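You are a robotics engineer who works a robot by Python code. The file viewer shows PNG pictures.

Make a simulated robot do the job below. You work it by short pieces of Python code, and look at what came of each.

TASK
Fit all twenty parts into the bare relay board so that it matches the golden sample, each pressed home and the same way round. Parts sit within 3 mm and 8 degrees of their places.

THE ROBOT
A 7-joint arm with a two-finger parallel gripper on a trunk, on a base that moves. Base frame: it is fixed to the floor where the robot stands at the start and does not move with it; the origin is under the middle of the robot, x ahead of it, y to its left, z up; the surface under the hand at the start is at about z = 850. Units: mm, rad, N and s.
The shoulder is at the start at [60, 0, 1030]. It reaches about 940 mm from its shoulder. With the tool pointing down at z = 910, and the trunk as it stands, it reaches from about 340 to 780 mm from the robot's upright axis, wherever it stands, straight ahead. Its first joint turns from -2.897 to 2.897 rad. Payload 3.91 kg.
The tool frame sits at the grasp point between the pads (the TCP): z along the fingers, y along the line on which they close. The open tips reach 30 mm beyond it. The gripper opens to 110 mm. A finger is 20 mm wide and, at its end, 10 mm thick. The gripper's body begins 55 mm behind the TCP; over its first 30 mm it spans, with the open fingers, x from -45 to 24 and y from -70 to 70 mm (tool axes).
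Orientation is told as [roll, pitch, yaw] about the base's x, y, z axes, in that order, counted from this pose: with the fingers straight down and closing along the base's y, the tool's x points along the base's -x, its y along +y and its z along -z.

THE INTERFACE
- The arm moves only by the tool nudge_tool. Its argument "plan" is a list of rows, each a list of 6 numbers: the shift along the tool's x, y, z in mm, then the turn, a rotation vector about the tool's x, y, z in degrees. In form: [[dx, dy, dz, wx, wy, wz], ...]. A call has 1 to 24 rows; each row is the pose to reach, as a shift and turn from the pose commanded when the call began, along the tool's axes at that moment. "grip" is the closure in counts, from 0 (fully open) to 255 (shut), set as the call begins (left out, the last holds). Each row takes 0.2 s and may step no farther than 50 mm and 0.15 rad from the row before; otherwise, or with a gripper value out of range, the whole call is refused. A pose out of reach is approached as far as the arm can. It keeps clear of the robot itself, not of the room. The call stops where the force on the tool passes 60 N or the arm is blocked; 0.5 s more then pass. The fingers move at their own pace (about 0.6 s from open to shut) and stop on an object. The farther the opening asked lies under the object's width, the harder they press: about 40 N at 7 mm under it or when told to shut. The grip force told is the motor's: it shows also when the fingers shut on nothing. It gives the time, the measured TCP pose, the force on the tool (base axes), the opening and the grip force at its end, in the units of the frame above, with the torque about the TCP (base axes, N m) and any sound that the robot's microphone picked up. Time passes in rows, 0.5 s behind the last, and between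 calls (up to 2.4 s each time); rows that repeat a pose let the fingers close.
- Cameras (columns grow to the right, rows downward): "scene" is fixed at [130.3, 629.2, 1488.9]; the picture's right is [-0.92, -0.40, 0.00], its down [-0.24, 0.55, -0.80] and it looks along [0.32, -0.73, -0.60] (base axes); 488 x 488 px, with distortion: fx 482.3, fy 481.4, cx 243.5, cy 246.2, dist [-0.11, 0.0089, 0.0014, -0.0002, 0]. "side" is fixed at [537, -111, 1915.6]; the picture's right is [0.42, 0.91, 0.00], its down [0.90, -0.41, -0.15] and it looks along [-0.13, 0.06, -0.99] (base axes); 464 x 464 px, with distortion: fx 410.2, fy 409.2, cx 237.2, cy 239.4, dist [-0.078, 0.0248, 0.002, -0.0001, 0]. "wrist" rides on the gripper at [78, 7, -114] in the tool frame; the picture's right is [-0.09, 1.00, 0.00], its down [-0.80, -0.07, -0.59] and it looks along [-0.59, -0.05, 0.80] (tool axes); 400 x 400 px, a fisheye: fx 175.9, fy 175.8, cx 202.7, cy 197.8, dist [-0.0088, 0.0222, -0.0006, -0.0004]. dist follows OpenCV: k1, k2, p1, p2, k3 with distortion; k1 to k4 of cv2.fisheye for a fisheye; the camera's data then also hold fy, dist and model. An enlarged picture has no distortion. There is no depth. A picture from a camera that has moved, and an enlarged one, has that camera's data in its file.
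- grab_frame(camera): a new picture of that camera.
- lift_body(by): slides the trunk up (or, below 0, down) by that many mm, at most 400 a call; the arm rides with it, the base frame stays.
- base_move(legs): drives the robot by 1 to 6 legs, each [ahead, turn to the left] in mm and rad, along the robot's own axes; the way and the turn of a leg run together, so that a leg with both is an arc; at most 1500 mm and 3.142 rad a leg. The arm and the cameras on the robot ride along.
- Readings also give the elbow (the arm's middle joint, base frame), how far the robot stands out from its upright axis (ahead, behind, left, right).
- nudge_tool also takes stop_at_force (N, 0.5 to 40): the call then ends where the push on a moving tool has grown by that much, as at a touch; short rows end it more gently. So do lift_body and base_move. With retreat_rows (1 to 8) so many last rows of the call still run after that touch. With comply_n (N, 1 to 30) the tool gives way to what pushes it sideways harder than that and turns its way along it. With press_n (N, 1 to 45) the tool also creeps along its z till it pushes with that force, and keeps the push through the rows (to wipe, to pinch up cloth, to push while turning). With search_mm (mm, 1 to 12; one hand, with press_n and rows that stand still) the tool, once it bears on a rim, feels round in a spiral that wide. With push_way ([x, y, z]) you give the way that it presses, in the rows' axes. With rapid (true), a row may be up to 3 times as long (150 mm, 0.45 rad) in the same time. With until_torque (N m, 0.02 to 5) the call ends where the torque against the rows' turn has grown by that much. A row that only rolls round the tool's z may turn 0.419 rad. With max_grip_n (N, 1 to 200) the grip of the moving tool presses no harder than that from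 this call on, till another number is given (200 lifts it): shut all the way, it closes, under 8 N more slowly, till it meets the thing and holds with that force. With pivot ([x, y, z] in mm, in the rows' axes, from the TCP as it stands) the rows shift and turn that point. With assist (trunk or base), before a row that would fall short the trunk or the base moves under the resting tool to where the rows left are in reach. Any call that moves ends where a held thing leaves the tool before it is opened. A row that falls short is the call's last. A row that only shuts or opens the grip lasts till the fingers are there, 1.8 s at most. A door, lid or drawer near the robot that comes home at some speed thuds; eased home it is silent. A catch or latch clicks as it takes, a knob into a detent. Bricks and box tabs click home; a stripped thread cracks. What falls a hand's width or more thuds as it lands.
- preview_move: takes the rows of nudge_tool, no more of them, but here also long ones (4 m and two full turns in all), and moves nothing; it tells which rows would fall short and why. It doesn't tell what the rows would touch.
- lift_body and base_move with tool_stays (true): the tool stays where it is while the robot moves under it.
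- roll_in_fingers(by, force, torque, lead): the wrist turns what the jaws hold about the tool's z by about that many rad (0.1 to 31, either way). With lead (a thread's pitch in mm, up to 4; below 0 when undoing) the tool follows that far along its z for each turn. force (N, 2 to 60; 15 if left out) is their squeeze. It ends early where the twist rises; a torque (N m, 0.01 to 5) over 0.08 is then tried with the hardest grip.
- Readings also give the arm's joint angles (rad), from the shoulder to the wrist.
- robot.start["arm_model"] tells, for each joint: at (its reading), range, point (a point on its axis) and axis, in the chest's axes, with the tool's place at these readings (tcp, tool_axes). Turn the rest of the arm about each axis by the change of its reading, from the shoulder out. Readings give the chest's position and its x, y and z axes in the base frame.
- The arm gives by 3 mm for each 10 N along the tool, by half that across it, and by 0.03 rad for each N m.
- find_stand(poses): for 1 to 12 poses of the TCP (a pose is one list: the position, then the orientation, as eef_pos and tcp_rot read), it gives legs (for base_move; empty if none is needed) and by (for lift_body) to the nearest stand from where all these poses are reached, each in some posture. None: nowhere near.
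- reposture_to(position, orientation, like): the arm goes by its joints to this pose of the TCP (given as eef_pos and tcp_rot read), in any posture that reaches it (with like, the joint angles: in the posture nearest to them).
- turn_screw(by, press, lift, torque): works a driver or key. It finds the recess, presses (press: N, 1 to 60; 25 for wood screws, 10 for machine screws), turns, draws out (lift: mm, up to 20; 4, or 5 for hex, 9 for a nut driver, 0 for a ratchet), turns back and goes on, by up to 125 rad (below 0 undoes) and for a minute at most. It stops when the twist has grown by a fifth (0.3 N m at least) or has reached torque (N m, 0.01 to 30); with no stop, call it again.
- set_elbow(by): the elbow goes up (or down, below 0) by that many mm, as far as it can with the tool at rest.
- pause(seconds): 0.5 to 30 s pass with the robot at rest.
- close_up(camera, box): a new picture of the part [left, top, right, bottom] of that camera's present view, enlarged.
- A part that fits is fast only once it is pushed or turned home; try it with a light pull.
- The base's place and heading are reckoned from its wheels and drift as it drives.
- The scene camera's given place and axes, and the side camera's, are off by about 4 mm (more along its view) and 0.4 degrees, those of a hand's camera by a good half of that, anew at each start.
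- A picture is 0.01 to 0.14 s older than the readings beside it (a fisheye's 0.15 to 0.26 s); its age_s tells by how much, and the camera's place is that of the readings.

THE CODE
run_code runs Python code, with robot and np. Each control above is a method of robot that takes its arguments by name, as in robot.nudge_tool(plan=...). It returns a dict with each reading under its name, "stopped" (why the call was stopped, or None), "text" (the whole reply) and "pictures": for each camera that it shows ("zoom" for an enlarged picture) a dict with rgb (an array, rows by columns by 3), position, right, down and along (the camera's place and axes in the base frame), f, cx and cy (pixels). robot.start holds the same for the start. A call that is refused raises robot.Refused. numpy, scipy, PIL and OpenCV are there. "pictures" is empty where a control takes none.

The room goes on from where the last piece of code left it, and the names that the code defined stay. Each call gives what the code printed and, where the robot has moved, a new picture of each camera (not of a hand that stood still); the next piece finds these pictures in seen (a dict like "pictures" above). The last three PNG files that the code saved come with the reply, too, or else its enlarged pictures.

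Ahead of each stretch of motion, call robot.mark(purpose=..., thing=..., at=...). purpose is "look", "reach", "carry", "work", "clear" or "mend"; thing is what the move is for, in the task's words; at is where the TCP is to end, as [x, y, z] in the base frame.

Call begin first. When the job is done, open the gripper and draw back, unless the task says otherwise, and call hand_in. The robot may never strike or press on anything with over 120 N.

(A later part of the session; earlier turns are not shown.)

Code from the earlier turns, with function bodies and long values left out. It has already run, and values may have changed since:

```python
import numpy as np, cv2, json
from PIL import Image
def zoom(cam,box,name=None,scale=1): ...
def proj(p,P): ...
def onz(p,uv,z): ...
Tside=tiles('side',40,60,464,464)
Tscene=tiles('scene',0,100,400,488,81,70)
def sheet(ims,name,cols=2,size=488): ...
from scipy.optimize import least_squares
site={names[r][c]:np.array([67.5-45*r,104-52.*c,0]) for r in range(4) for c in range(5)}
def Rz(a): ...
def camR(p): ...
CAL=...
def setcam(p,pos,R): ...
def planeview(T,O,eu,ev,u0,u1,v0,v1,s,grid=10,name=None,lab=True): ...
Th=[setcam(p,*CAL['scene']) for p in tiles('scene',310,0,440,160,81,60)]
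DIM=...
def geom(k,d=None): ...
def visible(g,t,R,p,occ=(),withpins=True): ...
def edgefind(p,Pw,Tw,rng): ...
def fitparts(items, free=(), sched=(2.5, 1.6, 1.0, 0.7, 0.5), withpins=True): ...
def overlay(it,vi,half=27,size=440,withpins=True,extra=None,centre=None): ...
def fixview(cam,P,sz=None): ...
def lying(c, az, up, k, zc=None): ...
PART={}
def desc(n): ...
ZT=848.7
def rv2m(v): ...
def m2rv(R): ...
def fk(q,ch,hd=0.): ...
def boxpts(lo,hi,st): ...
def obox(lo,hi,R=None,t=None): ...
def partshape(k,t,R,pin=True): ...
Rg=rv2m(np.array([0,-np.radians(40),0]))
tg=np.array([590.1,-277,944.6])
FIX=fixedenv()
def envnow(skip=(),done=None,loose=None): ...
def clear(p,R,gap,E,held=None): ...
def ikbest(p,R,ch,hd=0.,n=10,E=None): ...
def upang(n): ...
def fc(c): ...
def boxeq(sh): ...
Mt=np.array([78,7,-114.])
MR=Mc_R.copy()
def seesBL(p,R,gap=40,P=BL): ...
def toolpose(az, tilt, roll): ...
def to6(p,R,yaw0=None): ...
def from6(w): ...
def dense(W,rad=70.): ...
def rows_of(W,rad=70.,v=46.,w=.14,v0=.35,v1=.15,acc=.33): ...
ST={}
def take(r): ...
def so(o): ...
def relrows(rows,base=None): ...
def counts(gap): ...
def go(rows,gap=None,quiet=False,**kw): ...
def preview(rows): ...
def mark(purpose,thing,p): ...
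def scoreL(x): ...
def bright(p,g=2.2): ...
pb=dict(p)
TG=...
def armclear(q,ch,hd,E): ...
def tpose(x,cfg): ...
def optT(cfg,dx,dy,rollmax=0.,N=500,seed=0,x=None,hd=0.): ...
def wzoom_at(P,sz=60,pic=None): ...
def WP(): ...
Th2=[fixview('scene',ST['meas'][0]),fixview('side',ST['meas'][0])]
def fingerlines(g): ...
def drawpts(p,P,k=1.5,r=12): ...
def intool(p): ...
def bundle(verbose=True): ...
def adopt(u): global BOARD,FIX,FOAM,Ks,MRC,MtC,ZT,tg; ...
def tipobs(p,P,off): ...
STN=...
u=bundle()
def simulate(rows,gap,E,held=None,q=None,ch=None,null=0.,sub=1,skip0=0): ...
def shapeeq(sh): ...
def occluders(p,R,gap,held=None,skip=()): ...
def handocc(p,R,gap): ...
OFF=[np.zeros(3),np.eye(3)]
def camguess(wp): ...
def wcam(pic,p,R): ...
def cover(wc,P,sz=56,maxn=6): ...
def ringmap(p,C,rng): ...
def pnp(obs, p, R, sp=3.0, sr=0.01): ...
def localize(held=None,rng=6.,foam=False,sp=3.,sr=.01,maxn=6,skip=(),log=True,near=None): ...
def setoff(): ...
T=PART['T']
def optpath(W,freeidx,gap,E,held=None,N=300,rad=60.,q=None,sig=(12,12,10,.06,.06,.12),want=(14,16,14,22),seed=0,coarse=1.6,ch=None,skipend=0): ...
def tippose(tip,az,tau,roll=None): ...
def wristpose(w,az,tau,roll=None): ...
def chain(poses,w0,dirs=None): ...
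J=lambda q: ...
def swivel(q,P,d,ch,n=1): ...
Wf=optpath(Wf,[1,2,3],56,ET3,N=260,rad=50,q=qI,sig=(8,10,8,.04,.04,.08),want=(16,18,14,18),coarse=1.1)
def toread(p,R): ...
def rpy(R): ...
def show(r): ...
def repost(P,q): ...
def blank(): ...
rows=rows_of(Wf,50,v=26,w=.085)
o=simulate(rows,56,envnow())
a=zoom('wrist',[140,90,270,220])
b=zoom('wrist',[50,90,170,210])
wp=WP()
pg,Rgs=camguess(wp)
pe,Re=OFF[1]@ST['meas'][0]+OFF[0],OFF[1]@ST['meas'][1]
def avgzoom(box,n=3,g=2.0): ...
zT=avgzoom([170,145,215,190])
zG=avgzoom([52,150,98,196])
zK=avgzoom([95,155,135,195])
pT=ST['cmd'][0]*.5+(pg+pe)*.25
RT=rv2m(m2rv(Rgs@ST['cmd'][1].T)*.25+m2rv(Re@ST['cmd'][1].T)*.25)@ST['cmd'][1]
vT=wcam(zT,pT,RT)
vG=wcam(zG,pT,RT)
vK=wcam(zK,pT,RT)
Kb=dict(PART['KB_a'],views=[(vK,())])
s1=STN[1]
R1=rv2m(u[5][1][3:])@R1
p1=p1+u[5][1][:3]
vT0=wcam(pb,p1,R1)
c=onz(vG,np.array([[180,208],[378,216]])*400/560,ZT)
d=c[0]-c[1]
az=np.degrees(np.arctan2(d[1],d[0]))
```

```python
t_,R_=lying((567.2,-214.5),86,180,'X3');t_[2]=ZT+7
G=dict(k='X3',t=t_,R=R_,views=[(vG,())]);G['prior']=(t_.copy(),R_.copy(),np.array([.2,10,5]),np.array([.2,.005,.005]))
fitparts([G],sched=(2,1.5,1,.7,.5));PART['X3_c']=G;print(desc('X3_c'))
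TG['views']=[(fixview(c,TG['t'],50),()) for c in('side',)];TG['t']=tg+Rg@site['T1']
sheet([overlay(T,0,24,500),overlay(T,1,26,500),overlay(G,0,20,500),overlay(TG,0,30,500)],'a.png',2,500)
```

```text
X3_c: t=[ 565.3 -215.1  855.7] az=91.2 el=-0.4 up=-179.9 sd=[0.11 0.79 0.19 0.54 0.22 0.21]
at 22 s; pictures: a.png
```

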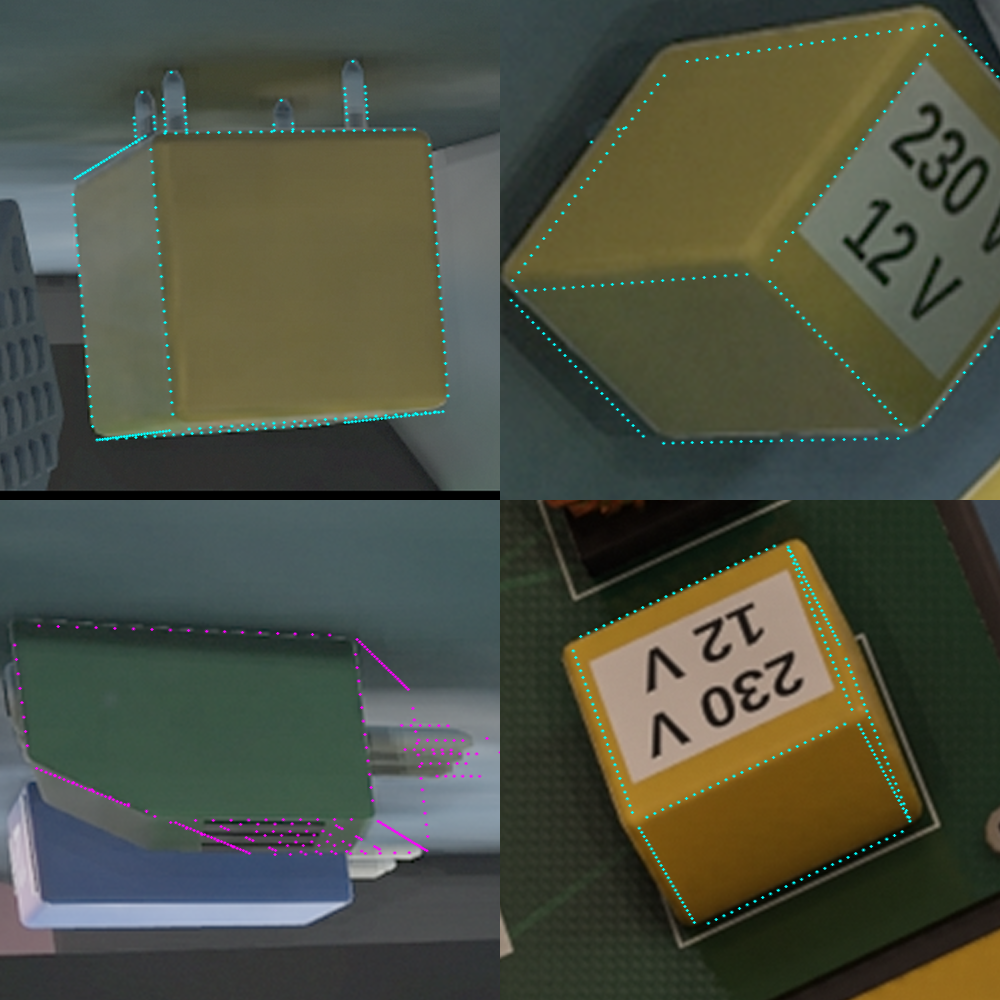

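```python
DIM['T'].update(a=27,b=32,h=26);T['t']=np.array([589.8,-337.3,ZT+7]);T['R']=Rz(np.radians(10.5-90))
res=[]
for az in(74,78,82):
    a=np.radians(az);e=np.array([579.4,-215.4])-12.3*np.array([np.sin(a),-np.cos(a)])
    t_,R_=lying(e,az,180,'X3');t_[2]=ZT+7;g_=dict(k='X3',t=t_,R=R_,views=[(vG,())]);g_['prior']=(t_.copy(),R_.copy(),np.array([.2,10,5]),np.array([.2,.005,.005]))
    e_=fitparts([g_],sched=(1,.7,.5,.4));PART['X3_c']=g_;print(e_,desc('X3_c'));res.append(g_)
sheet([overlay(g_,0,18,450) for g_ in res],'a.png',3,450)
```

```text
0.3099293259488993 X3_c: t=[ 567.7 -212.8  855.9] az=78.6 el=-0.2 up=-179.8 sd=[0.09 0.63 0.06 0.34 0.22 0.19]
0.29359211023131937 X3_c: t=[ 566.3 -212.7  855.8] az=79.2 el=0.0 up=-179.7 sd=[0.08 0.59 0.06 0.35 0.22 0.19]
0.28856658092557735 X3_c: t=[ 565.6 -212.6  855.8] az=79.3 el=0.1 up=-179.7 sd=[0.09 0.61 0.06 0.37 0.22 0.19]
at 22 s; pictures: a.png
```

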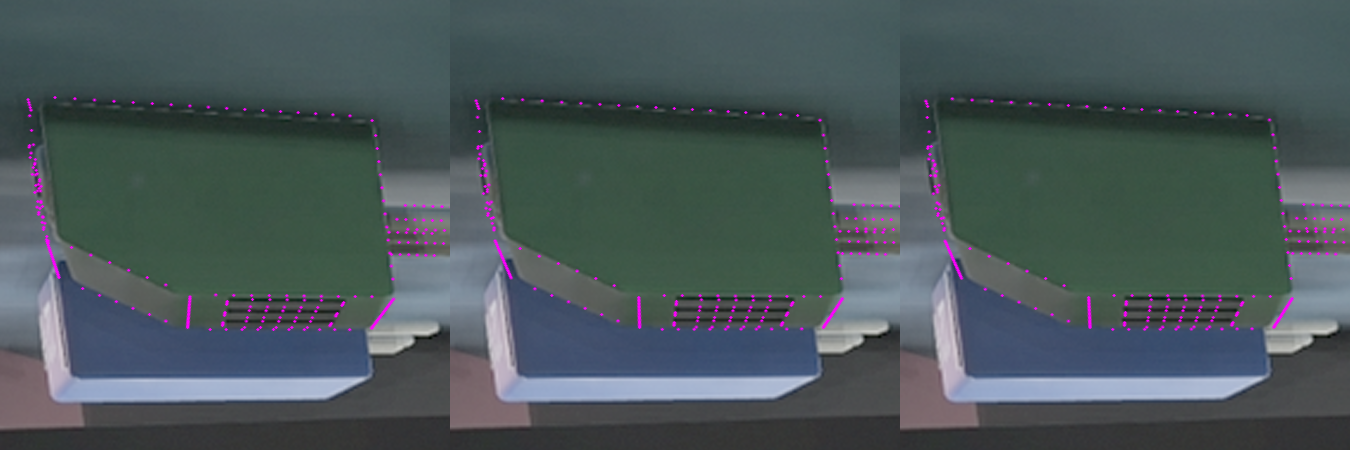

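```python
PART['X3_c']=res[1]
a=planeview([setcam(Th2[0],*CAL['scene'])],p1-45*R1[:,0],R1[:,1],R1[:,2],-60,60,-130,-30,5,10)
Thc=[setcam(p,*CAL['scene']) for p in Th];R0s=rv2m(u[5][0][3:])@STN[0]['Rc']@MR.T;p0s=STN[0]['pc']-(STN[0]['Rc']@MR.T)@Mt+u[5][0][:3]
b=planeview(Thc,p0s+16*R0s[:,1],R0s[:,0],R0s[:,2],-60,110,-150,-50,5,10)
Cscene=[setcam(p,*CAL['scene']) for p in Tscene];Cside=[setcam(p,*CAL['side']) for p in Tside]
print(tg)
c=planeview(Cscene,tg+[0,138,0],Rg[:,0],-Rg[:,2],-115,145,-15,35,5.5,10)
im=np.zeros((500+275,1450,3),np.uint8);im[:500,:600]=bright(a,1.4);im[:500,600:]=bright(b,1.4);im[500:,:c.shape[1]]=bright(c,1.4);Image.fromarray(im).save('a.png')
```

```text
[ 589.429 -279.205  944.799]
at 22 s; pictures: a.png
```

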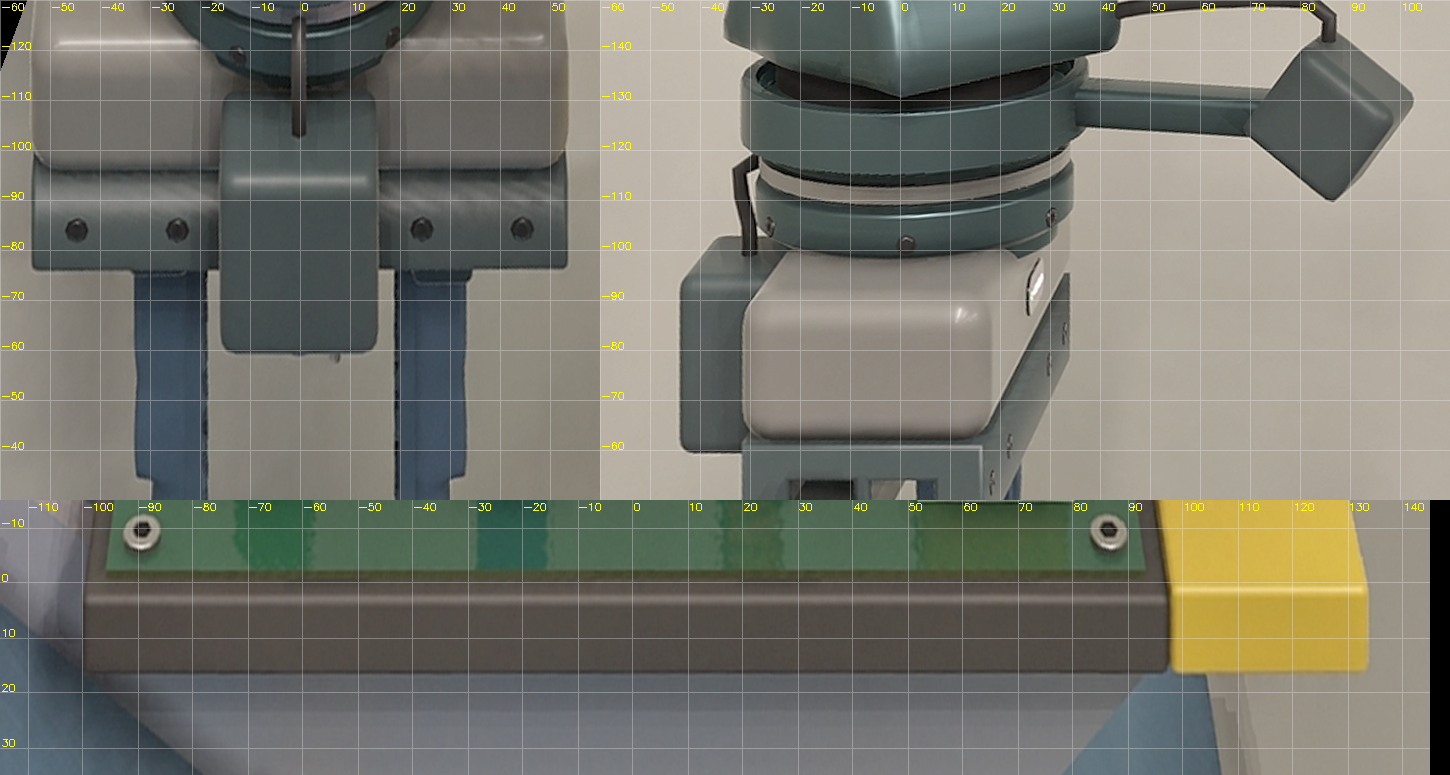

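```python
_cam=boxpts([-13,-13,-13],[13,13,13],6.5)@MR.T+[85,7,-125]
_B=np.vstack([boxpts([-24,-54,-100],[24,54,-55],6),boxpts([-45,-16,-96],[-24,16,-58],6),_cam])
_SP=np.array([[0,0,-118,36],[0,0,-150,44],[0,0,-205,40],[50,7,-127,8],[60,7,-148,5]],float)
FIX['gold']=[obox([-99.7,-138,-16.5],[133.5,138,0.5],Rg,tg)]
G=PART['X3_c'];EG={k:v for k,v in envnow(['X3_c','T']).items() if k in('table','wallB','gold','wedge')}
pinP=G['t']+G['R']@[0,0,6.];pinP=pinP+7.6*G['R'][:,1]*np.sign(G['R'][0,1]);print(pinP)
def gpose(x):
    az,tau,roll,dx,dz=x;R=toolpose(az,tau,az)@rv2m(np.array([0,0,np.radians(roll)]))
    return pinP-R@[dx,0,30-dz],R      # the near pin's line sits at tool x=dx, dz behind the tips
for dzmin,rm in((2,0),(4,0),(6,0),(4,12),(6,12)):
    rs=np.random.RandomState(0);x=np.array([-20,60,0,6,dzmin]);lo=np.array([-24,45,-rm,-7,dzmin]);hi=np.array([-5,75,rm,7,12])
    def sc(x):
        c=clear(*gpose(x),36,EG);return min(c[0][0]+2,c[1][0]),c
    b=sc(x)
    for i in range(700):
        y=np.clip(x+rs.randn(5)*[3,2,3,1.5,1]*rs.rand(),lo,hi);s=sc(y)
        if s[0]>b[0]: x,b=y,s
    p,R=gpose(x);print(dzmin,rm,x.round(1),fc(b[1]),(p+30*R[:,2]).round(1),(p-205*R[:,2]).round(),{k:round(clear(p,R,36,{k:v})[1][0],1) for k,v in EG.items()})
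```

```text
[ 574.891 -208.202  855.898]
2 0 [-19.4  58.5   0.    3.3   2. ] 0.2:table 2.0:gold [ 571.7 -207.1  857.7] [ 761. -274.  980.] {'table': 2.3, 'wallB': 53.7, 'gold': 2.0, 'wedge': 2.2}
4 0 [-19.4  58.5   0.    3.8   4.6] -0.7:table 1.3:table [ 569.4 -206.3  856.7] [ 758. -273.  979.] {'table': 1.3, 'wallB': 55.9, 'gold': 1.3, 'wedge': 1.4}
6 0 [-19.4  58.5   0.    4.1   6.2] -1.3:table 0.7:gold [ 567.9 -205.7  856.2] [ 757. -272.  979.] {'table': 0.9, 'wallB': 57.5, 'gold': 0.7, 'wedge': 0.8}
4 12 [-17.2  59.5  -6.7   7.    4.2] -0.5:table 1.5:gold [ 567.9 -206.9  859.7] [ 761. -267.  979.] {'table': 1.5, 'wallB': 53.1, 'gold': 1.5, 'wedge': 1.6}
6 12 [-17.6  59.4  -6.    7.    6. ] -1.2:table 0.8:table [ 566.4 -206.3  858.8] [ 759. -268.  978.] {'table': 0.8, 'wallB': 55.1, 'gold': 0.8, 'wedge': 1.3}
at 22 s; pictures: none, as the robot has not moved
```

```python
EG=envnow(['X3_c']);EG={k:v for k,v in EG.items() if k in('table','wallB','gold','wedge','T','goldparts')}
GG=gpose([-21.5,58.5,0,3.0,3.0]);print(fc(clear(*GG,36,EG)),{k:round(clear(*GG,36,{k:v})[1][0],1) for k,v in EG.items()})
tipG=GG[0]+30*GG[1][:,2];hdir=np.array([np.cos(np.radians(-18)),np.sin(np.radians(-18)),0])
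PG=tippose(tipG+hdir*27+[0,0,6],-21.5,58.5);print(fc(clear(*PG,36,EG)),PG[0]-205*PG[1][:,2])
w0=to6(*ST['cmd']);Wm=chain([wristpose([797,-225,995],18,57.5),wristpose([799,-255,990],-3,58),PG],w0)
EG2=EG|{'G':partshape('X3',G['t'],G['R'])}
Wm=optpath(Wm,[1,2],46,EG2,N=150,rad=40,sig=(6,8,4,.03,.03,.05),want=(12,12,12,14),coarse=.7)
rows=rows_of(Wm,40,v=18,w=.07);o=simulate(rows,46,EG2);print(so(o))
rows2=rows_of(chain([GG],Wm[-1]),v=4);print(so(simulate(rows2,36,EG,q=o['q'])))
blank()
```

```text
-0.5:table 1.5:gold {'table': 1.5, 'wallB': 56.8, 'gold': 1.5, 'goldparts': 19.2, 'wedge': 4.6, 'T': 42.2}
5.5:table 7.5:table [ 783.159 -288.469  985.676]
opt 17.2 [ 5.5  7.5 99.  12.8] 0.43
n=17 err=0.2 mar=0.43(6, 16) dq=0.05 f=5.5:table@16 b=7.5:table@16 a=12.8:wallB@9 q=[ 0.05  1.36 -0.75  1.49  0.45  1.58  2.53]
n=10 err=0.0 mar=0.43(6, 0) dq=0.01 f=-0.5:table@9 b=1.5:gold@9 a=5.7:gold@9 q=[ 0.03  1.35 -0.75  1.59  0.45  1.5   2.5 ]
at 22 s; pictures: none, as the robot has not moved
```

```python
for k in(-4,-2,0,2,4,6):
    q=swivel(ST['q'],ST['cmd'],.12*np.sign(k),ST['ch'],abs(k));o=simulate(rows+rows2,46,{k_:EG[k_] for k_ in('gold','wallB','goldparts')},q=q)
    print(k,fk(q,ST['ch'])[2][3].round(),fc([armclear(q,ST['ch'],0,EG)]),so(o))
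t_,R_,P_,A_=fk(ST['q'],ST['ch']);print(OFF[1]@t_+OFF[0]-ST['cmd'][0],t_-ST['cmd'][0],np.degrees(m2rv(R_@ST['cmd'][1].T)))
```

```text
-4 [ 678.   70. 1176.] 15.9:wallB n=27 err=0.2 mar=0.33(6, 16) dq=0.05 f=21.6:gold@26 b=1.5:gold@26 a=3.7:gold@26 q=[-0.09  1.49 -0.96  1.59  0.64  1.61  2.33]
-2 [ 680.   52. 1203.] 17.6:wallB n=27 err=0.2 mar=0.38(6, 16) dq=0.05 f=21.6:gold@26 b=1.5:gold@26 a=5.0:gold@26 q=[-0.04  1.42 -0.86  1.59  0.55  1.55  2.42]
0 [ 679.   32. 1227.] 18.9:wallB n=27 err=0.2 mar=0.43(6, 16) dq=0.05 f=21.6:gold@26 b=1.5:gold@26 a=5.7:gold@26 q=[ 0.03  1.35 -0.75  1.59  0.45  1.5   2.5 ]
2 [ 676.    9. 1248.] 20.7:wallB n=27 err=0.2 mar=0.38(7, 16) dq=0.05 f=21.6:gold@26 b=1.5:gold@26 a=4.5:gold@26 q=[ 0.1   1.29 -0.63  1.59  0.36  1.46  2.6 ]
4 [ 672.  -16. 1266.] 19.0:wallB n=27 err=0.2 mar=0.30(7, 16) dq=0.04 f=21.6:gold@26 b=1.5:gold@26 a=3.2:gold@26 q=[ 0.18  1.24 -0.51  1.59  0.26  1.44  2.69]
6 [ 665.  -42. 1281.] 17.5:wallB n=27 err=0.2 mar=0.21(7, 16) dq=0.04 f=21.6:gold@26 b=1.5:gold@26 a=1.7:gold@26 q=[ 0.27  1.2  -0.39  1.59  0.16  1.42  2.78]
[-1.538  0.021  0.642] [0.963 2.138 0.988] [-0.127  0.089  0.079]
at 22 s; pictures: none, as the robot has not moved
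```

```python
rows=rows_of(Wm,40,v=18,w=.07)
mark('reach','green terminal under the golden sample',GG[0])
r=go(rows,gap=42)
wp=WP();pg,Rgs=camguess(wp);pe,Re=OFF[1]@ST['meas'][0]+OFF[0],OFF[1]@ST['meas'][1]
print(pg-ST['cmd'][0],np.degrees(m2rv(Rgs@ST['cmd'][1].T)),pe-ST['cmd'][0],np.degrees(m2rv(Re@ST['cmd'][1].T)))
def blend():
    wp=WP();pg,Rgs=camguess(wp);pe,Re=OFF[1]@ST['meas'][0]+OFF[0],OFF[1]@ST['meas'][1];pc,Rc=ST['cmd'];ST['wp']=wp
    return (pc+pg+pe)/3,rv2m((m2rv(Rgs@Rc.T)+m2rv(Re@Rc.T))/3)@Rc
pT,RT=blend();wc=wcam(wp,pT,RT)
def wview(P,p,R,sz=40,n=1,g=1.0):
    uv=proj(wcam(ST['wp'],p,R),P)[0];x=int(np.clip(uv[0]-sz/2,0,400-sz));y=int(np.clip(uv[1]-sz/2,0,400-sz));return wcam(avgzoom([x,y,x+sz,y+sz],n,g),p,R)
vG2=wview(G['t']+G['R']@[0,0,6],pT,RT,44,3,2.);vK2=wview(PART['KB_a']['t']+[25,0,0],pT,RT,36,3,2.)
G['views']=[(vG2,handocc(pT,RT,42))];Kb=dict(PART['KB_a'],views=[(vK2,handocc(pT,RT,42))])
big=wview(G['t'],pT,RT,130,2,2.)
edges=np.vstack([np.linspace(a,b,60) for a,b in(((505,-173.7,ZT),(686,-173.7,ZT)),(tg+Rg@[-99.7,138,-16.5],tg+Rg@[-99.7,-138,-16.5]),(tg+Rg@[-99.7,105.5,-16.5],tg+Rg@[90,105.5,-16.5]))])
sheet([overlay(G,0,22,560),overlay(Kb,0,30,560),drawpts(big,edges)],'a.png',3,560)
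```

```text
t=25.8 pos=[ 622.5 -222.8  878.8] d=[2.  1.6 0.2] dr=[ 0.16 -0.25  0.16] F=[0.1, -0.2, -0.2] gap=42.1 gf=0.0 q=[ 0.05  1.36 -0.76  1.48  0.45  1.58  2.53] ch=1167.2  {"joints allow a turn about the tool's z of": [0.873, -6.283]}
[ 0.997 -0.764 -1.592] [ 0.089 -0.143 -0.173] [-0.351 -0.449 -0.109] [ 0.161 -0.248  0.046]
at 26 s; pictures: scene, wrist, side, a.png
```

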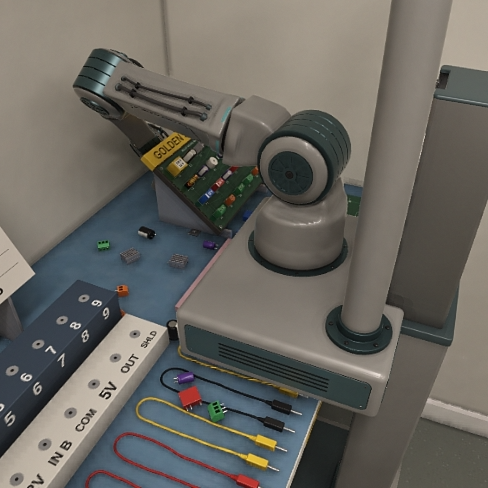

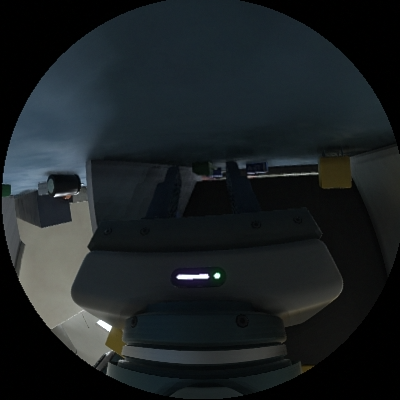

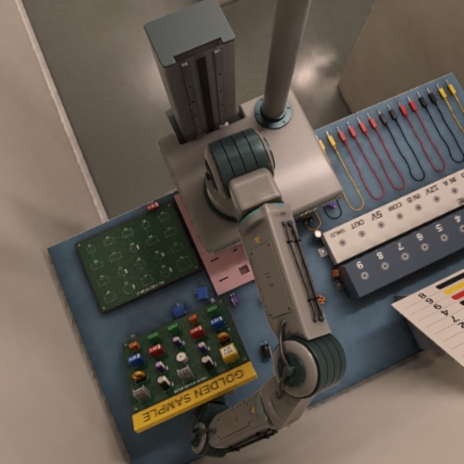

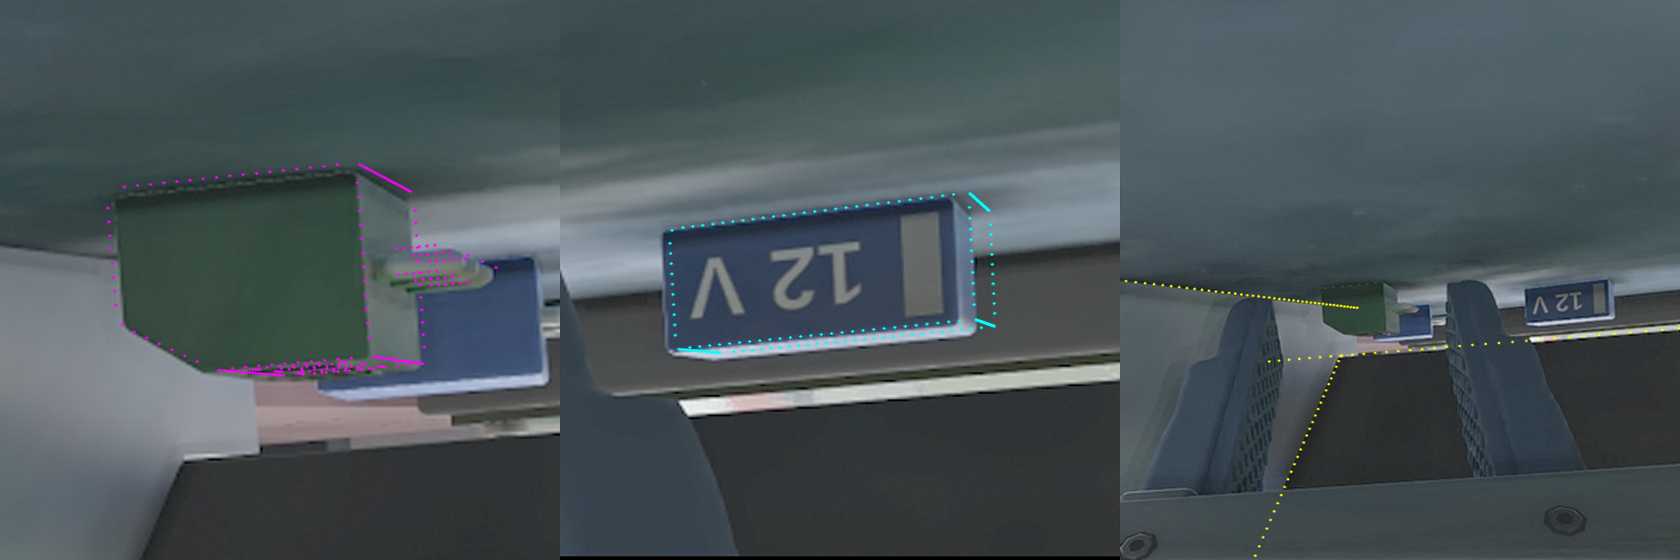

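```python
def fitcam(objs,p,R,sp=1.2,sr=.003,sched=(2.,1.4,1.,.7),gap=None,extra=()):
    p0_,R0_=p.copy(),R.copy()
    for rng in sched:
        O=[]
        for it,pic,occ in objs:
            v=wcam(pic,p,R);P,T_,W,m=visible(geom(it['k']),it['t'],it['R'],v,list(occ)+handocc(p,R,gap or ST['gap']));Pw=P[m]@it['R'].T+it['t']
            if m.sum()<4: continue
            q,nn,w,sc=edgefind(v,Pw,T_[m]@it['R'].T,rng);O.append((pic,Pw,q,nn,np.sqrt(w*W[m]*min(1,25/m.sum())),sc))
        def f(x):
            pp=p0_+x[:3];RR=rv2m(x[3:])@R0_;r=[x[:3]/sp,x[3:]/sr]
            for pic,Pw,q,nn,w,sc in O:
                e=((proj(wcam(pic,pp,RR),Pw)-q)*nn).sum(1)/sc;c=max(rng/3,.3);r.append(w*np.sign(e)*c*np.sqrt(np.log1p((e/c)**2))/.6)
            return np.concatenate(r)
        s=least_squares(f,np.r_[p-p0_,m2rv(R@R0_.T)],x_scale=[1,1,1,.01,.01,.01]);p=p0_+s.x[:3];R=rv2m(s.x[3:])@R0_
    print('fitcam',s.x[:3].round(2),np.degrees(s.x[3:]).round(2),'sd',np.sqrt(np.diag(np.linalg.inv(s.jac.T@s.jac)))[:3].round(2));return p,R
gsh=[shapeeq(s) for s in partshape('X3',G['t'],G['R'])]
vC=wview(PART['CB_a']['t']+[16,0,0],pT,RT,48,2,1.8);vT2=wview(T['t']+[0,0,10],pT,RT,50,2,2.)
objs=[(PART['KB_a'],vK2,()),(PART['KB_b'],vG2,gsh),(PART['CB_a'],vC,())]
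p2,R2=fitcam(objs,pT,RT)
G['views']=[(wcam(vG2,p2,R2),handocc(p2,R2,42))];G.pop('prior',None);G['prior']=(G['t'].copy(),G['R'].copy(),np.array([.3,4,2]),np.array([.05,.005,.005]))
fitparts([G],sched=(1,.7,.5));print(desc('X3_c'))
T['views']=[(wcam(vT2,p2,R2),())]
sheet([overlay(G,0,20,400)]+[overlay(dict(it,views=[(wcam(v,p2,R2),o)]),0,28,400) for it,v,o in objs[::2]]+[overlay(T,0,30,400)],'a.png',4,400)
```

```text
fitcam [ 1.57 -1.29 -0.26] [-0.05 -0.12  0.03] sd [0.29 0.44 0.22]
X3_c: t=[ 563.3 -212.   855.6] az=78.6 el=0.3 up=-179.9 sd=[0.06 0.77 0.14 0.33 0.2  0.18]
at 26 s; pictures: a.png
```

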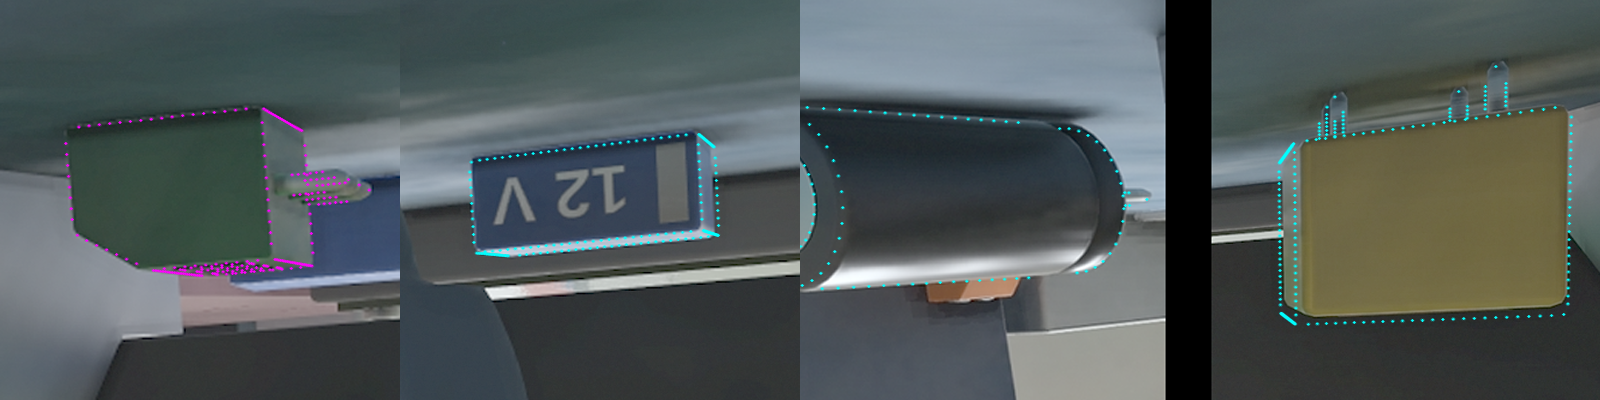

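```python
pA=vG['position']-(camR(vG)@MRC.T)@MtC;RA=camR(vG)@MRC.T
pA2,RA2=fitcam([(PART['KB_a'],vK,()),(PART['KB_b'],vG,gsh)],pA,RA,sp=.8,sr=.002,gap=56)
import copy
D0=copy.deepcopy(DIM)
G['views']=[(wcam(vG2,p2,R2),handocc(p2,R2,42)),(wcam(vG,pA2,RA2),())];G['prior']=(G['t'].copy(),G['R'].copy(),np.array([.3,6,2]),np.array([.05,.005,.005]))
fitparts([G],[('X3','h'),('X3','a')],sched=(1,.7,.5));print(desc('X3_c'),DIM['X3']['h'],DIM['X3']['a'])
T['views']=[(wcam(vT2,p2,R2),()),(wcam(vT,pA2,RA2),handocc(pA2,RA2,56))];T['prior']=(T['t'].copy(),T['R'].copy(),np.array([5,5,1]),np.array([.005,.005,.1]))
fitparts([T],[('T','h'),('T','a'),('T','b')],sched=(1.2,.8,.6));print(desc('T'),DIM['T'],np.degrees(np.arctan2(T['R'][1,1],T['R'][0,1])))
DIM.update(D0)
pinP=G['t']+G['R']@[0,0,6.];pinP=pinP+7.6*G['R'][:,1]*np.sign(G['R'][0,1]);print(pinP)
for x in([-21,58.5,0,3.0,3.0],[-21,58.8,0,3.0,2.0],[-21,59,0,2,2.0],[-20.5,58.7,0,4,3.0]):
    P=gpose(x);print(x,fc(clear(*P,36,EG)),{k:round(clear(*P,36,{k:v})[1][0],1) for k,v in EG.items()},(P[0]+30*P[1][:,2]).round(1))
blank()
```

```text
fitcam [ 0.11  0.15 -0.02] [ 0.04  0.   -0.02] sd [0.74 0.37 0.34]
X3_c: t=[ 563.7 -212.2  855.6] az=78.9 el=0.6 up=-179.8 sd=[0.04 0.25 0.05 0.23 0.17 0.15] 18.805584179026365 13.939296961753632
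T: t=[ 585.1 -339.2  855.3] az=13.0 el=89.2 up=-86.5 sd=[0.05 0.2  0.07 0.14 0.11 0.16] {'a': np.float64(27.30036340960605), 'b': np.float64(28.493343130093525), 'h': np.float64(26.614606163823037)} 9.480994111579168
[ 572.304 -207.749  855.687]
[-21, 58.5, 0, 3.0, 3.0] -0.7:table 0.1:gold {'table': 1.3, 'wallB': 58.8, 'gold': 0.1, 'goldparts': 18.0, 'wedge': 3.5, 'T': 41.8} [ 568.5 -206.3  856.7]
[-21, 58.8, 0, 3.0, 2.0] -0.2:table 0.7:gold {'table': 0.9, 'wallB': 57.4, 'gold': 0.7, 'goldparts': 18.5, 'wedge': 3.9, 'T': 42.1} [ 569.3 -206.6  857.2]
[-21, 59, 0, 2, 2.0] -1.1:table -0.6:table {'table': -0.6, 'wallB': 56.5, 'gold': 2.0, 'goldparts': 19.8, 'wedge': 4.2, 'T': 42.1} [ 569.7 -206.8  856.4]
[-20.5, 58.7, 0, 4, 3.0] 0.1:table -0.3:gold {'table': 1.5, 'wallB': 58.3, 'gold': -0.3, 'goldparts': 17.4, 'wedge': 2.8, 'T': 42.6} [ 568.  -206.1  857.5]
at 26 s; pictures: none, as the robot has not moved
```

```python
ST['cmd']=(p2,R2);ST['true']=(p2,R2)
GG=gpose([-20.5,58.6,0,3.2,3.0]);GG=(GG[0]+[0,0,.2],GG[1])
rows=rows_of([to6(*ST['cmd']),to6(*GG,yaw0=to6(*ST['cmd'])[5])],v=4,v0=.6,v1=.3)
mark('reach','green terminal under the golden sample',GG[0])
r=go(rows,gap=38,stop_at_force=4)
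pT,RT=GG;ST['wp']=WP()
vG3=wview(G['t']+G['R']@[0,0,6],pT,RT,56,3,2.)
G['views']=[(vG3,handocc(pT,RT,38))]
sheet([overlay(G,0,26,640),drawpts(intool(vG3),fingerlines(ST['gap']))],'a.png',2,640)
```

```text
t=28.2 pos=[ 597.2 -212.1  874.6] d=[4.9 3.1 1.9] dr=[ 0.    0.26 -0.07] F=[0.3, 0.5, 0.2] gap=37.8 gf=0.1 q=[ 0.01  1.35 -0.76  1.6   0.45  1.51  2.5 ] ch=1167.2 stopped in row 10: the force on the tool changed by as much as was asked; the commanded pose now lies on the row's line, as far along as the tool got {"joints allow a turn about the tool's z of": [1.047, -6.283], 'stopped in row 10': "the force on the tool changed by as much as was asked; the commanded pose now lies on the row's line, as far along as the tool got"}
at 28 s; pictures: scene, wrist, side, a.png
```

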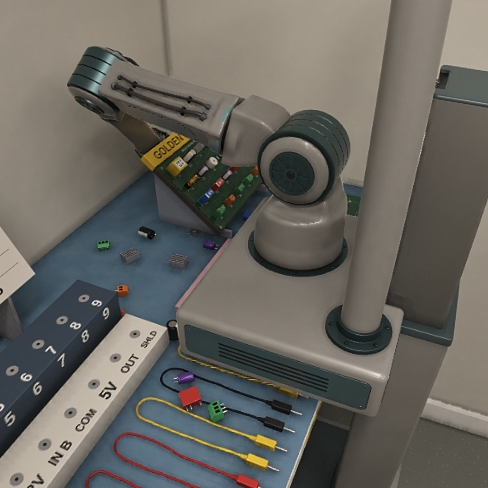

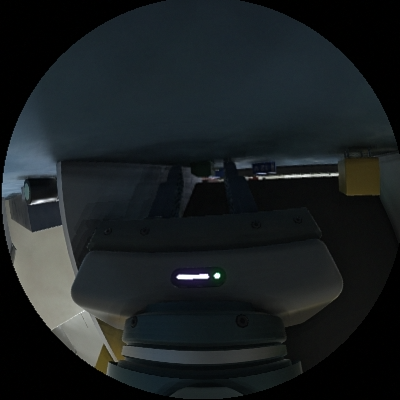

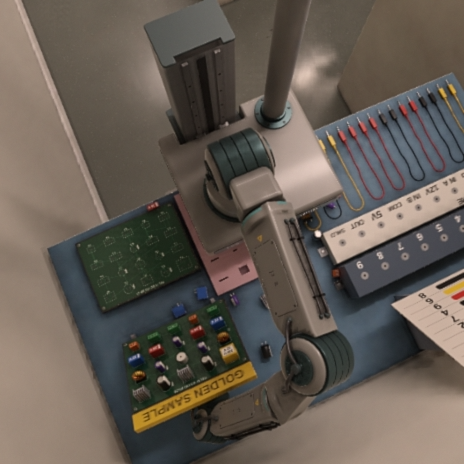

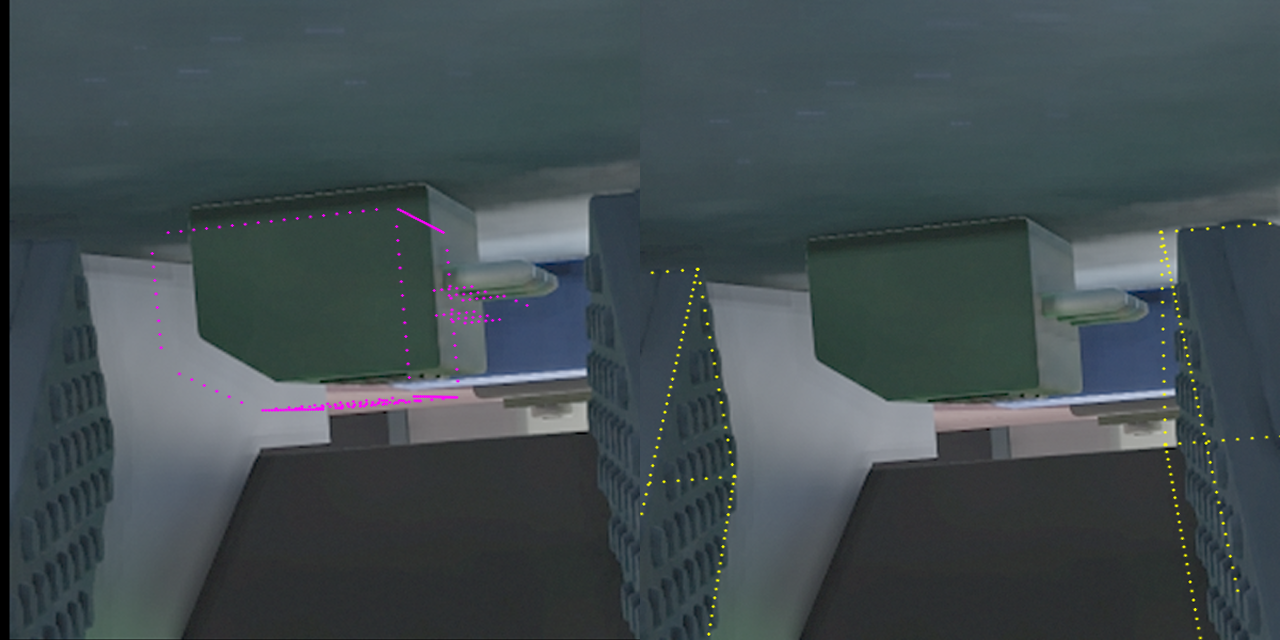

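```python
print(len(rows),r['wrist_torque'])
pg,Rgs=camguess(ST['wp']);pe,Re=OFF[1]@ST['meas'][0]+OFF[0],OFF[1]@ST['meas'][1];print(pg-GG[0],pe-GG[0],np.degrees(m2rv(Rgs@GG[1].T)),np.degrees(m2rv(Re@GG[1].T)))
pT=(pg+pe)/2+[1,-1,0];RT=GG[1]
vK3=wview(PART['KB_a']['t']+[25,0,0],pT,RT,36,3,2.);vC3=wview(PART['CB_a']['t']+[16,0,0],pT,RT,48,2,1.8)
objs=[(PART['KB_a'],vK3,()),(PART['KB_b'],vG3,gsh),(PART['CB_a'],vC3,()),(G,vG3,())]
p3,R3=fitcam(objs,pT,RT,sp=2,sched=(3,2,1.4,1,.7));print(p3-GG[0],np.degrees(m2rv(R3@GG[1].T)))
print(fc(clear(p3,R3,38,EG)),{k:round(clear(p3,R3,38,{k:v})[1][0],1) for k,v in EG.items()},fc([armclear(ST['q'],ST['ch']+OFF[0],0,EG)]))
tip=G['t']+G['R']@[0,7.6*np.sign(G['R'][0,1]),-7];edge=G['t']+G['R']@[0,12.3*np.sign(G['R'][0,1]),19]
print('pin tip in tool',R3.T@(tip-p3),'top edge',R3.T@(edge-p3))
a=avgzoom([20,130,130,300],2,2.);sheet([overlay(dict(it,views=[(wcam(v,p3,R3),o)]),0,24,380) for it,v,o in (objs[3],objs[0],objs[2])]+[a],'a.png',4,380)
```

```text
10 [0.02, 0.0, -0.03]
[2.541 0.364 3.714] [2.573 1.131 1.569] [-0.124  0.128 -0.231] [ 0.002  0.259 -0.187]
fitcam [ 0.95  1.26 -0.72] [-0.02  0.07 -0.02] sd [0.28 0.3  0.14]
[4.51  1.004 1.921] [-0.024  0.069 -0.018]
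1.5:table 1.6:gold {'table': 3.1, 'wallB': 53.5, 'gold': 1.6, 'goldparts': 18.4, 'wedge': 1.9, 'T': 46.2} 7.1:gold
pin tip in tool [ 4.259 15.336 29.666] top edge [  4.191 -11.081  29.183]
at 28 s; pictures: a.png
```

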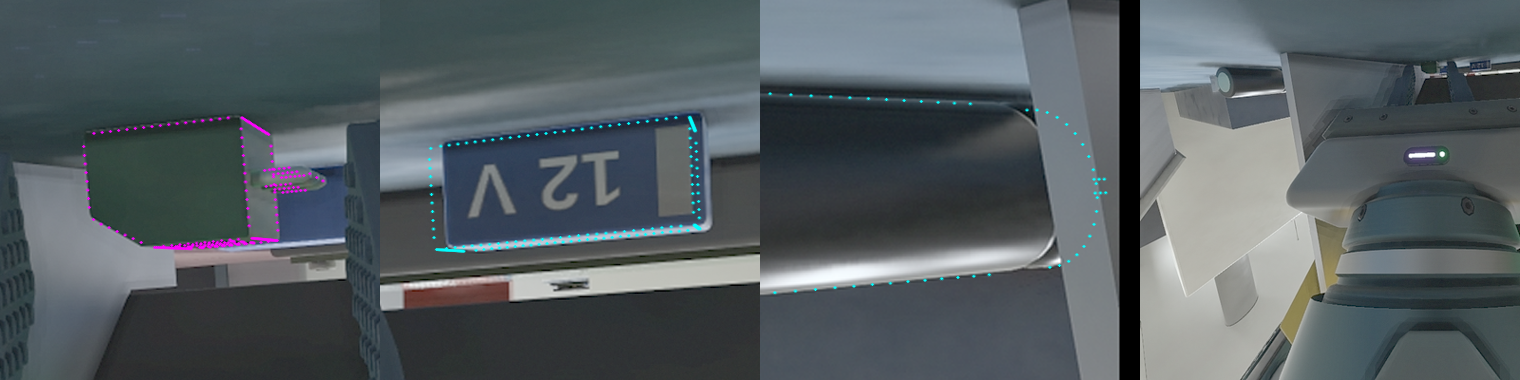

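```python
ST['cmd']=(p3,R3)
hd_=np.array([-np.cos(np.radians(20.5)),np.sin(np.radians(20.5)),0])
pa=p3+2.3*R3[:,1]+[0,0,-.4];pb_=pa+2.2*hd_
r=go([(pa,R3),((pa+pb_)/2,R3),(pb_,R3),(pb_,R3),(pb_,R3)]);print(r['wrist_torque'])
def gcheck():
    ST['wp']=WP();p,R=ST['cmd'];v=wview(G['t']+G['R']@[0,0,6],p,R,56,3,2.)
    p4,R4=fitcam([(G,v,())],p,R,sp=1.5,sr=.001,sched=(2,1.4,1,.7));print('pin tip in tool',R4.T@(tip-p4),'top edge',R4.T@(edge-p4),fc(clear(p4,R4,38,EG)))
    sheet([overlay(dict(G,views=[(wcam(v,p4,R4),())]),0,26,500)],'a.png',1,500);return p4,R4
p4,R4=gcheck()
```

```text
t=30.1 pos=[ 593.7 -216.2  875. ] d=[-0.3 -0.6  0.8] dr=[ 0.03  0.19 -0.05] F=[0.2, 0.6, 0.9] gap=37.8 gf=0.0 q=[ 0.02  1.35 -0.76  1.6   0.45  1.5   2.5 ] ch=1167.2  {'mean force': [0.57, 0.37, -0.35], "joints allow a turn about the tool's z of": [1.047, -6.283]}
[0.0, -0.01, 0.04]
fitcam [-0.2  -0.38 -0.58] [-0. -0. -0.] sd [1.28 0.58 0.18]
pin tip in tool [ 4.596 12.613 27.235] top edge [  4.528 -13.804  26.751] 0.6:table 0.4:gold
at 30 s; pictures: scene, wrist, side, a.png
```

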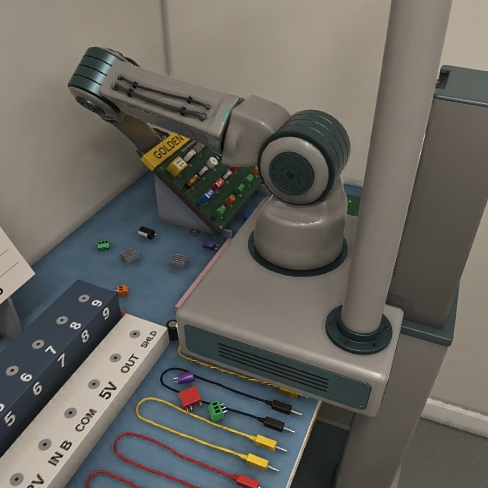

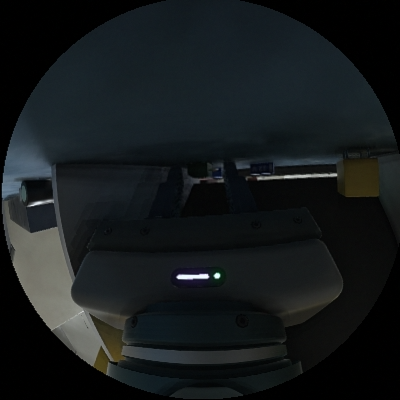

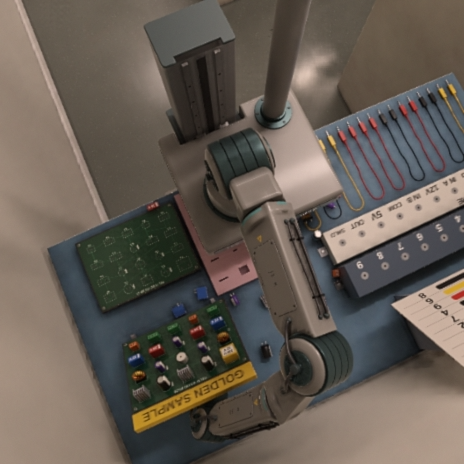

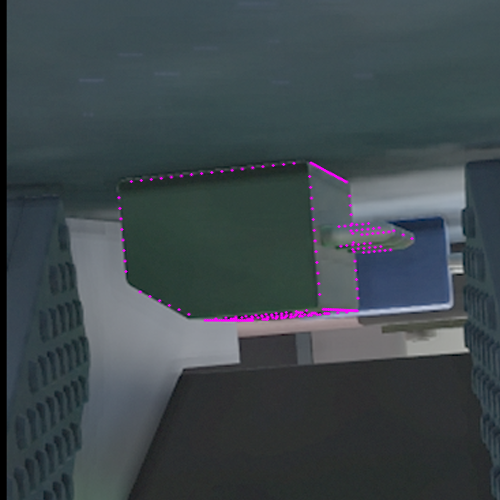

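```python
p,R=ST['cmd'];pn=p+2.0*hd_-0.3*R[:,1]
r=go([((p+pn)/2,R),(pn,R),(pn,R)]);print(r['wrist_torque'])
if np.linalg.norm(r['force'])<10:
    r=go([(pn,R)],gap=0,max_grip_n=18)
ST['wp']=WP();p,R=ST['cmd'];v=wview(G['t']+G['R']@[0,0,6],p,R,56,3,2.)
sheet([overlay(dict(G,views=[(v,())]),0,26,500)],'a.png',1,500)
```

```text
t=30.8 pos=[ 593.5 -214.9  874.5] d=[ 1.3 -0.3  0.3] dr=[0.05 0.18 0.01] F=[1.5, -0.5, -0.8] gap=37.8 gf=0.0 q=[ 0.02  1.35 -0.76  1.61  0.45  1.5   2.49] ch=1167.2  {"joints allow a turn about the tool's z of": [1.047, -6.283]}
[0.05, 0.09, 0.02]
t=31.9 pos=[ 593.5 -214.8  874.5] d=[ 1.3 -0.2  0.3] dr=[0.05 0.18 0.01] F=[0.0, -0.5, 0.0] gap=25.2 gf=15.3 q=[ 0.02  1.35 -0.76  1.6   0.45  1.5   2.49] ch=1167.2  {'mean force': [-0.1, -0.24, 0.34], "joints allow a turn about the tool's z of": [1.047, -6.283]}
at 32 s; pictures: scene, wrist, side, a.png
```

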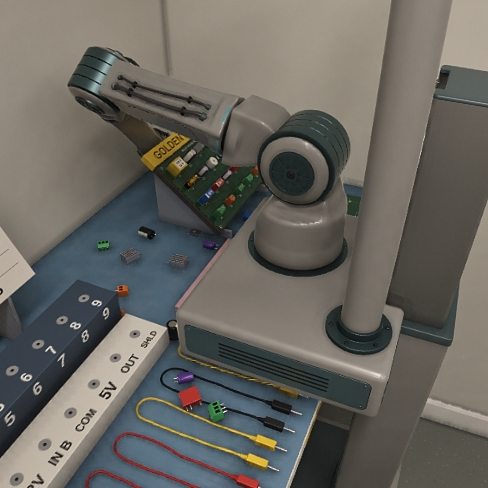

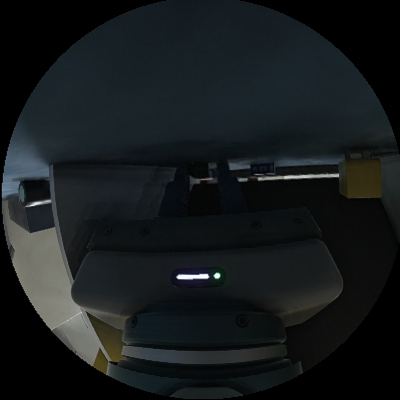

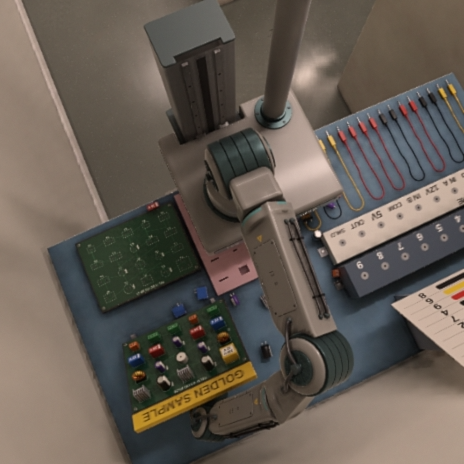

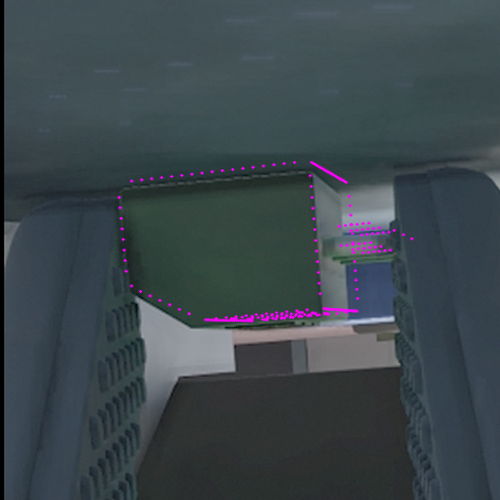

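```python
p,R=ST['cmd'];pc=p+[0,0,-.9]
Gh=dict(k='X3',t=G['t'].copy(),R=Rz(np.radians(-9))@G['R'],views=[(wcam(v,pc,R),handocc(pc,R,25.2))])
nearc=G['t']+G['R']@[0,9*np.sign(G['R'][0,1]),6];Gh['t']=nearc-Gh['R']@[0,9*np.sign(G['R'][0,1]),6];Gh['prior']=(Gh['t'].copy(),Gh['R'].copy(),np.array([1,1.5,1.5]),np.array([.1,.05,.05]))
fitparts([Gh],sched=(1.2,.8,.6));PART['X3_c']=Gh;print(desc('X3_c'))
HELD=('X3',R.T@(Gh['t']-pc),R.T@Gh['R']);print(HELD);Gh['gone']=True
ST['cmd']=(pc,R)
EH={k:v for k,v in envnow().items() if k in('table','wallB','gold','wedge','T','goldparts','CB_a','X3_a','U_b','chart')}
tipC=pc+30*R[:,2];PB=tippose(tipC-hd_*27+[0,0,6],-20.5,58.6)
PS=tippose([752,-92,tipC[2]+.8],82,56.5);PS1=(PS[0]+[0,-12,12],PS[1])
print(fc(clear(*PS,25,EH,HELD)))
Wx=chain([wristpose([797,-245,988],2,58),wristpose([795,-195,992],35,58),wristpose([795,-120,995],63,58),wristpose([792,-20,995],84,57),PS1],to6(*PB))
Wx=optpath(Wx,[1,2,3,4],25,EH,HELD,N=300,rad=45,sig=(6,10,4,.03,.03,.06),want=(10,12,8,13),coarse=1.)
W=[to6(*ST['cmd'],yaw0=Wx[0][5])]+Wx+[to6(*PS,yaw0=Wx[-1][5])]
rows=rows_of(W,[12,45,45,45,45,8],v=22,w=.075,v0=.12,v1=.08,acc=.15);o=simulate(rows,25,EH,HELD);print(so(o))
for (p,R),q in list(zip(rows,o['Q']))[::3]: print((p+30*R[:,2]).round(),fc(list(clear(p,R,25,EH,HELD))+[armclear(q,ST['ch'],0,EH)]))
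sheet([overlay(Gh,0,26,400)],'a.png',1,400)
```

```text
X3_c: t=[ 564.3 -210.4  855.7] az=69.4 el=1.4 up=179.8 sd=[0.06 0.78 0.07 0.32 0.32 0.25]
('X3', array([ 0.692,  5.81 , 32.727]), array([[ 0.852, -0.523, -0.021],
       [-0.025, -0.002, -1.   ],
       [ 0.522,  0.853, -0.015]]))
1.3:table 9.7:table 0.1:table
opt 10.6 [ 7.5 10.9  6.8 12. ] 0.49
n=37 err=0.3 mar=0.46(6, 3) dq=0.06 f=0.9:table@0 b=1.0:gold@0 h=0.1:table@36 a=7.1:gold@0 q=[-0.82  1.33 -0.8   1.78 -0.1   0.72  2.14]
[ 571. -207.  858.] 0.9:table 1.0:gold 0.5:table 7.8:gold
[ 594. -218.  864.] 6.7:table 9.6:table 6.1:table 18.6:wallB
[ 595. -235.  867.] 9.4:table 11.2:gold 8.6:table 13.3:wallB
[ 599. -255.  869.] 11.8:table 11.9:gold 10.8:table 11.4:wallB
[ 610. -281.  869.] 11.1:table 12.4:gold 9.8:table 16.3:wallB
[ 623. -305.  868.] 9.8:table 16.1:gold 9.0:table 25.2:wallB
[ 655. -307.  871.] 12.9:table 19.4:wedge 11.6:table 22.4:wallB
[ 694. -300.  875.] 17.2:table 13.3:wedge 15.7:table 15.0:wallB
[ 737. -270.  878.] 19.1:table 12.4:wedge 17.9:table 13.3:wallB
[ 763. -216.  878.] 18.3:table 18.5:wallB 17.9:table 16.9:wallB
[ 757. -152.  874.] 15.4:table 26.2:wallB 14.9:table 22.1:wallB
[ 752. -105.  870.] 12.4:table 21.0:table 11.3:table 19.9:chart
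[752. -92. 859.] 1.3:table 9.7:table 0.1:table 8.2:chart
at 32 s; pictures: a.png
```

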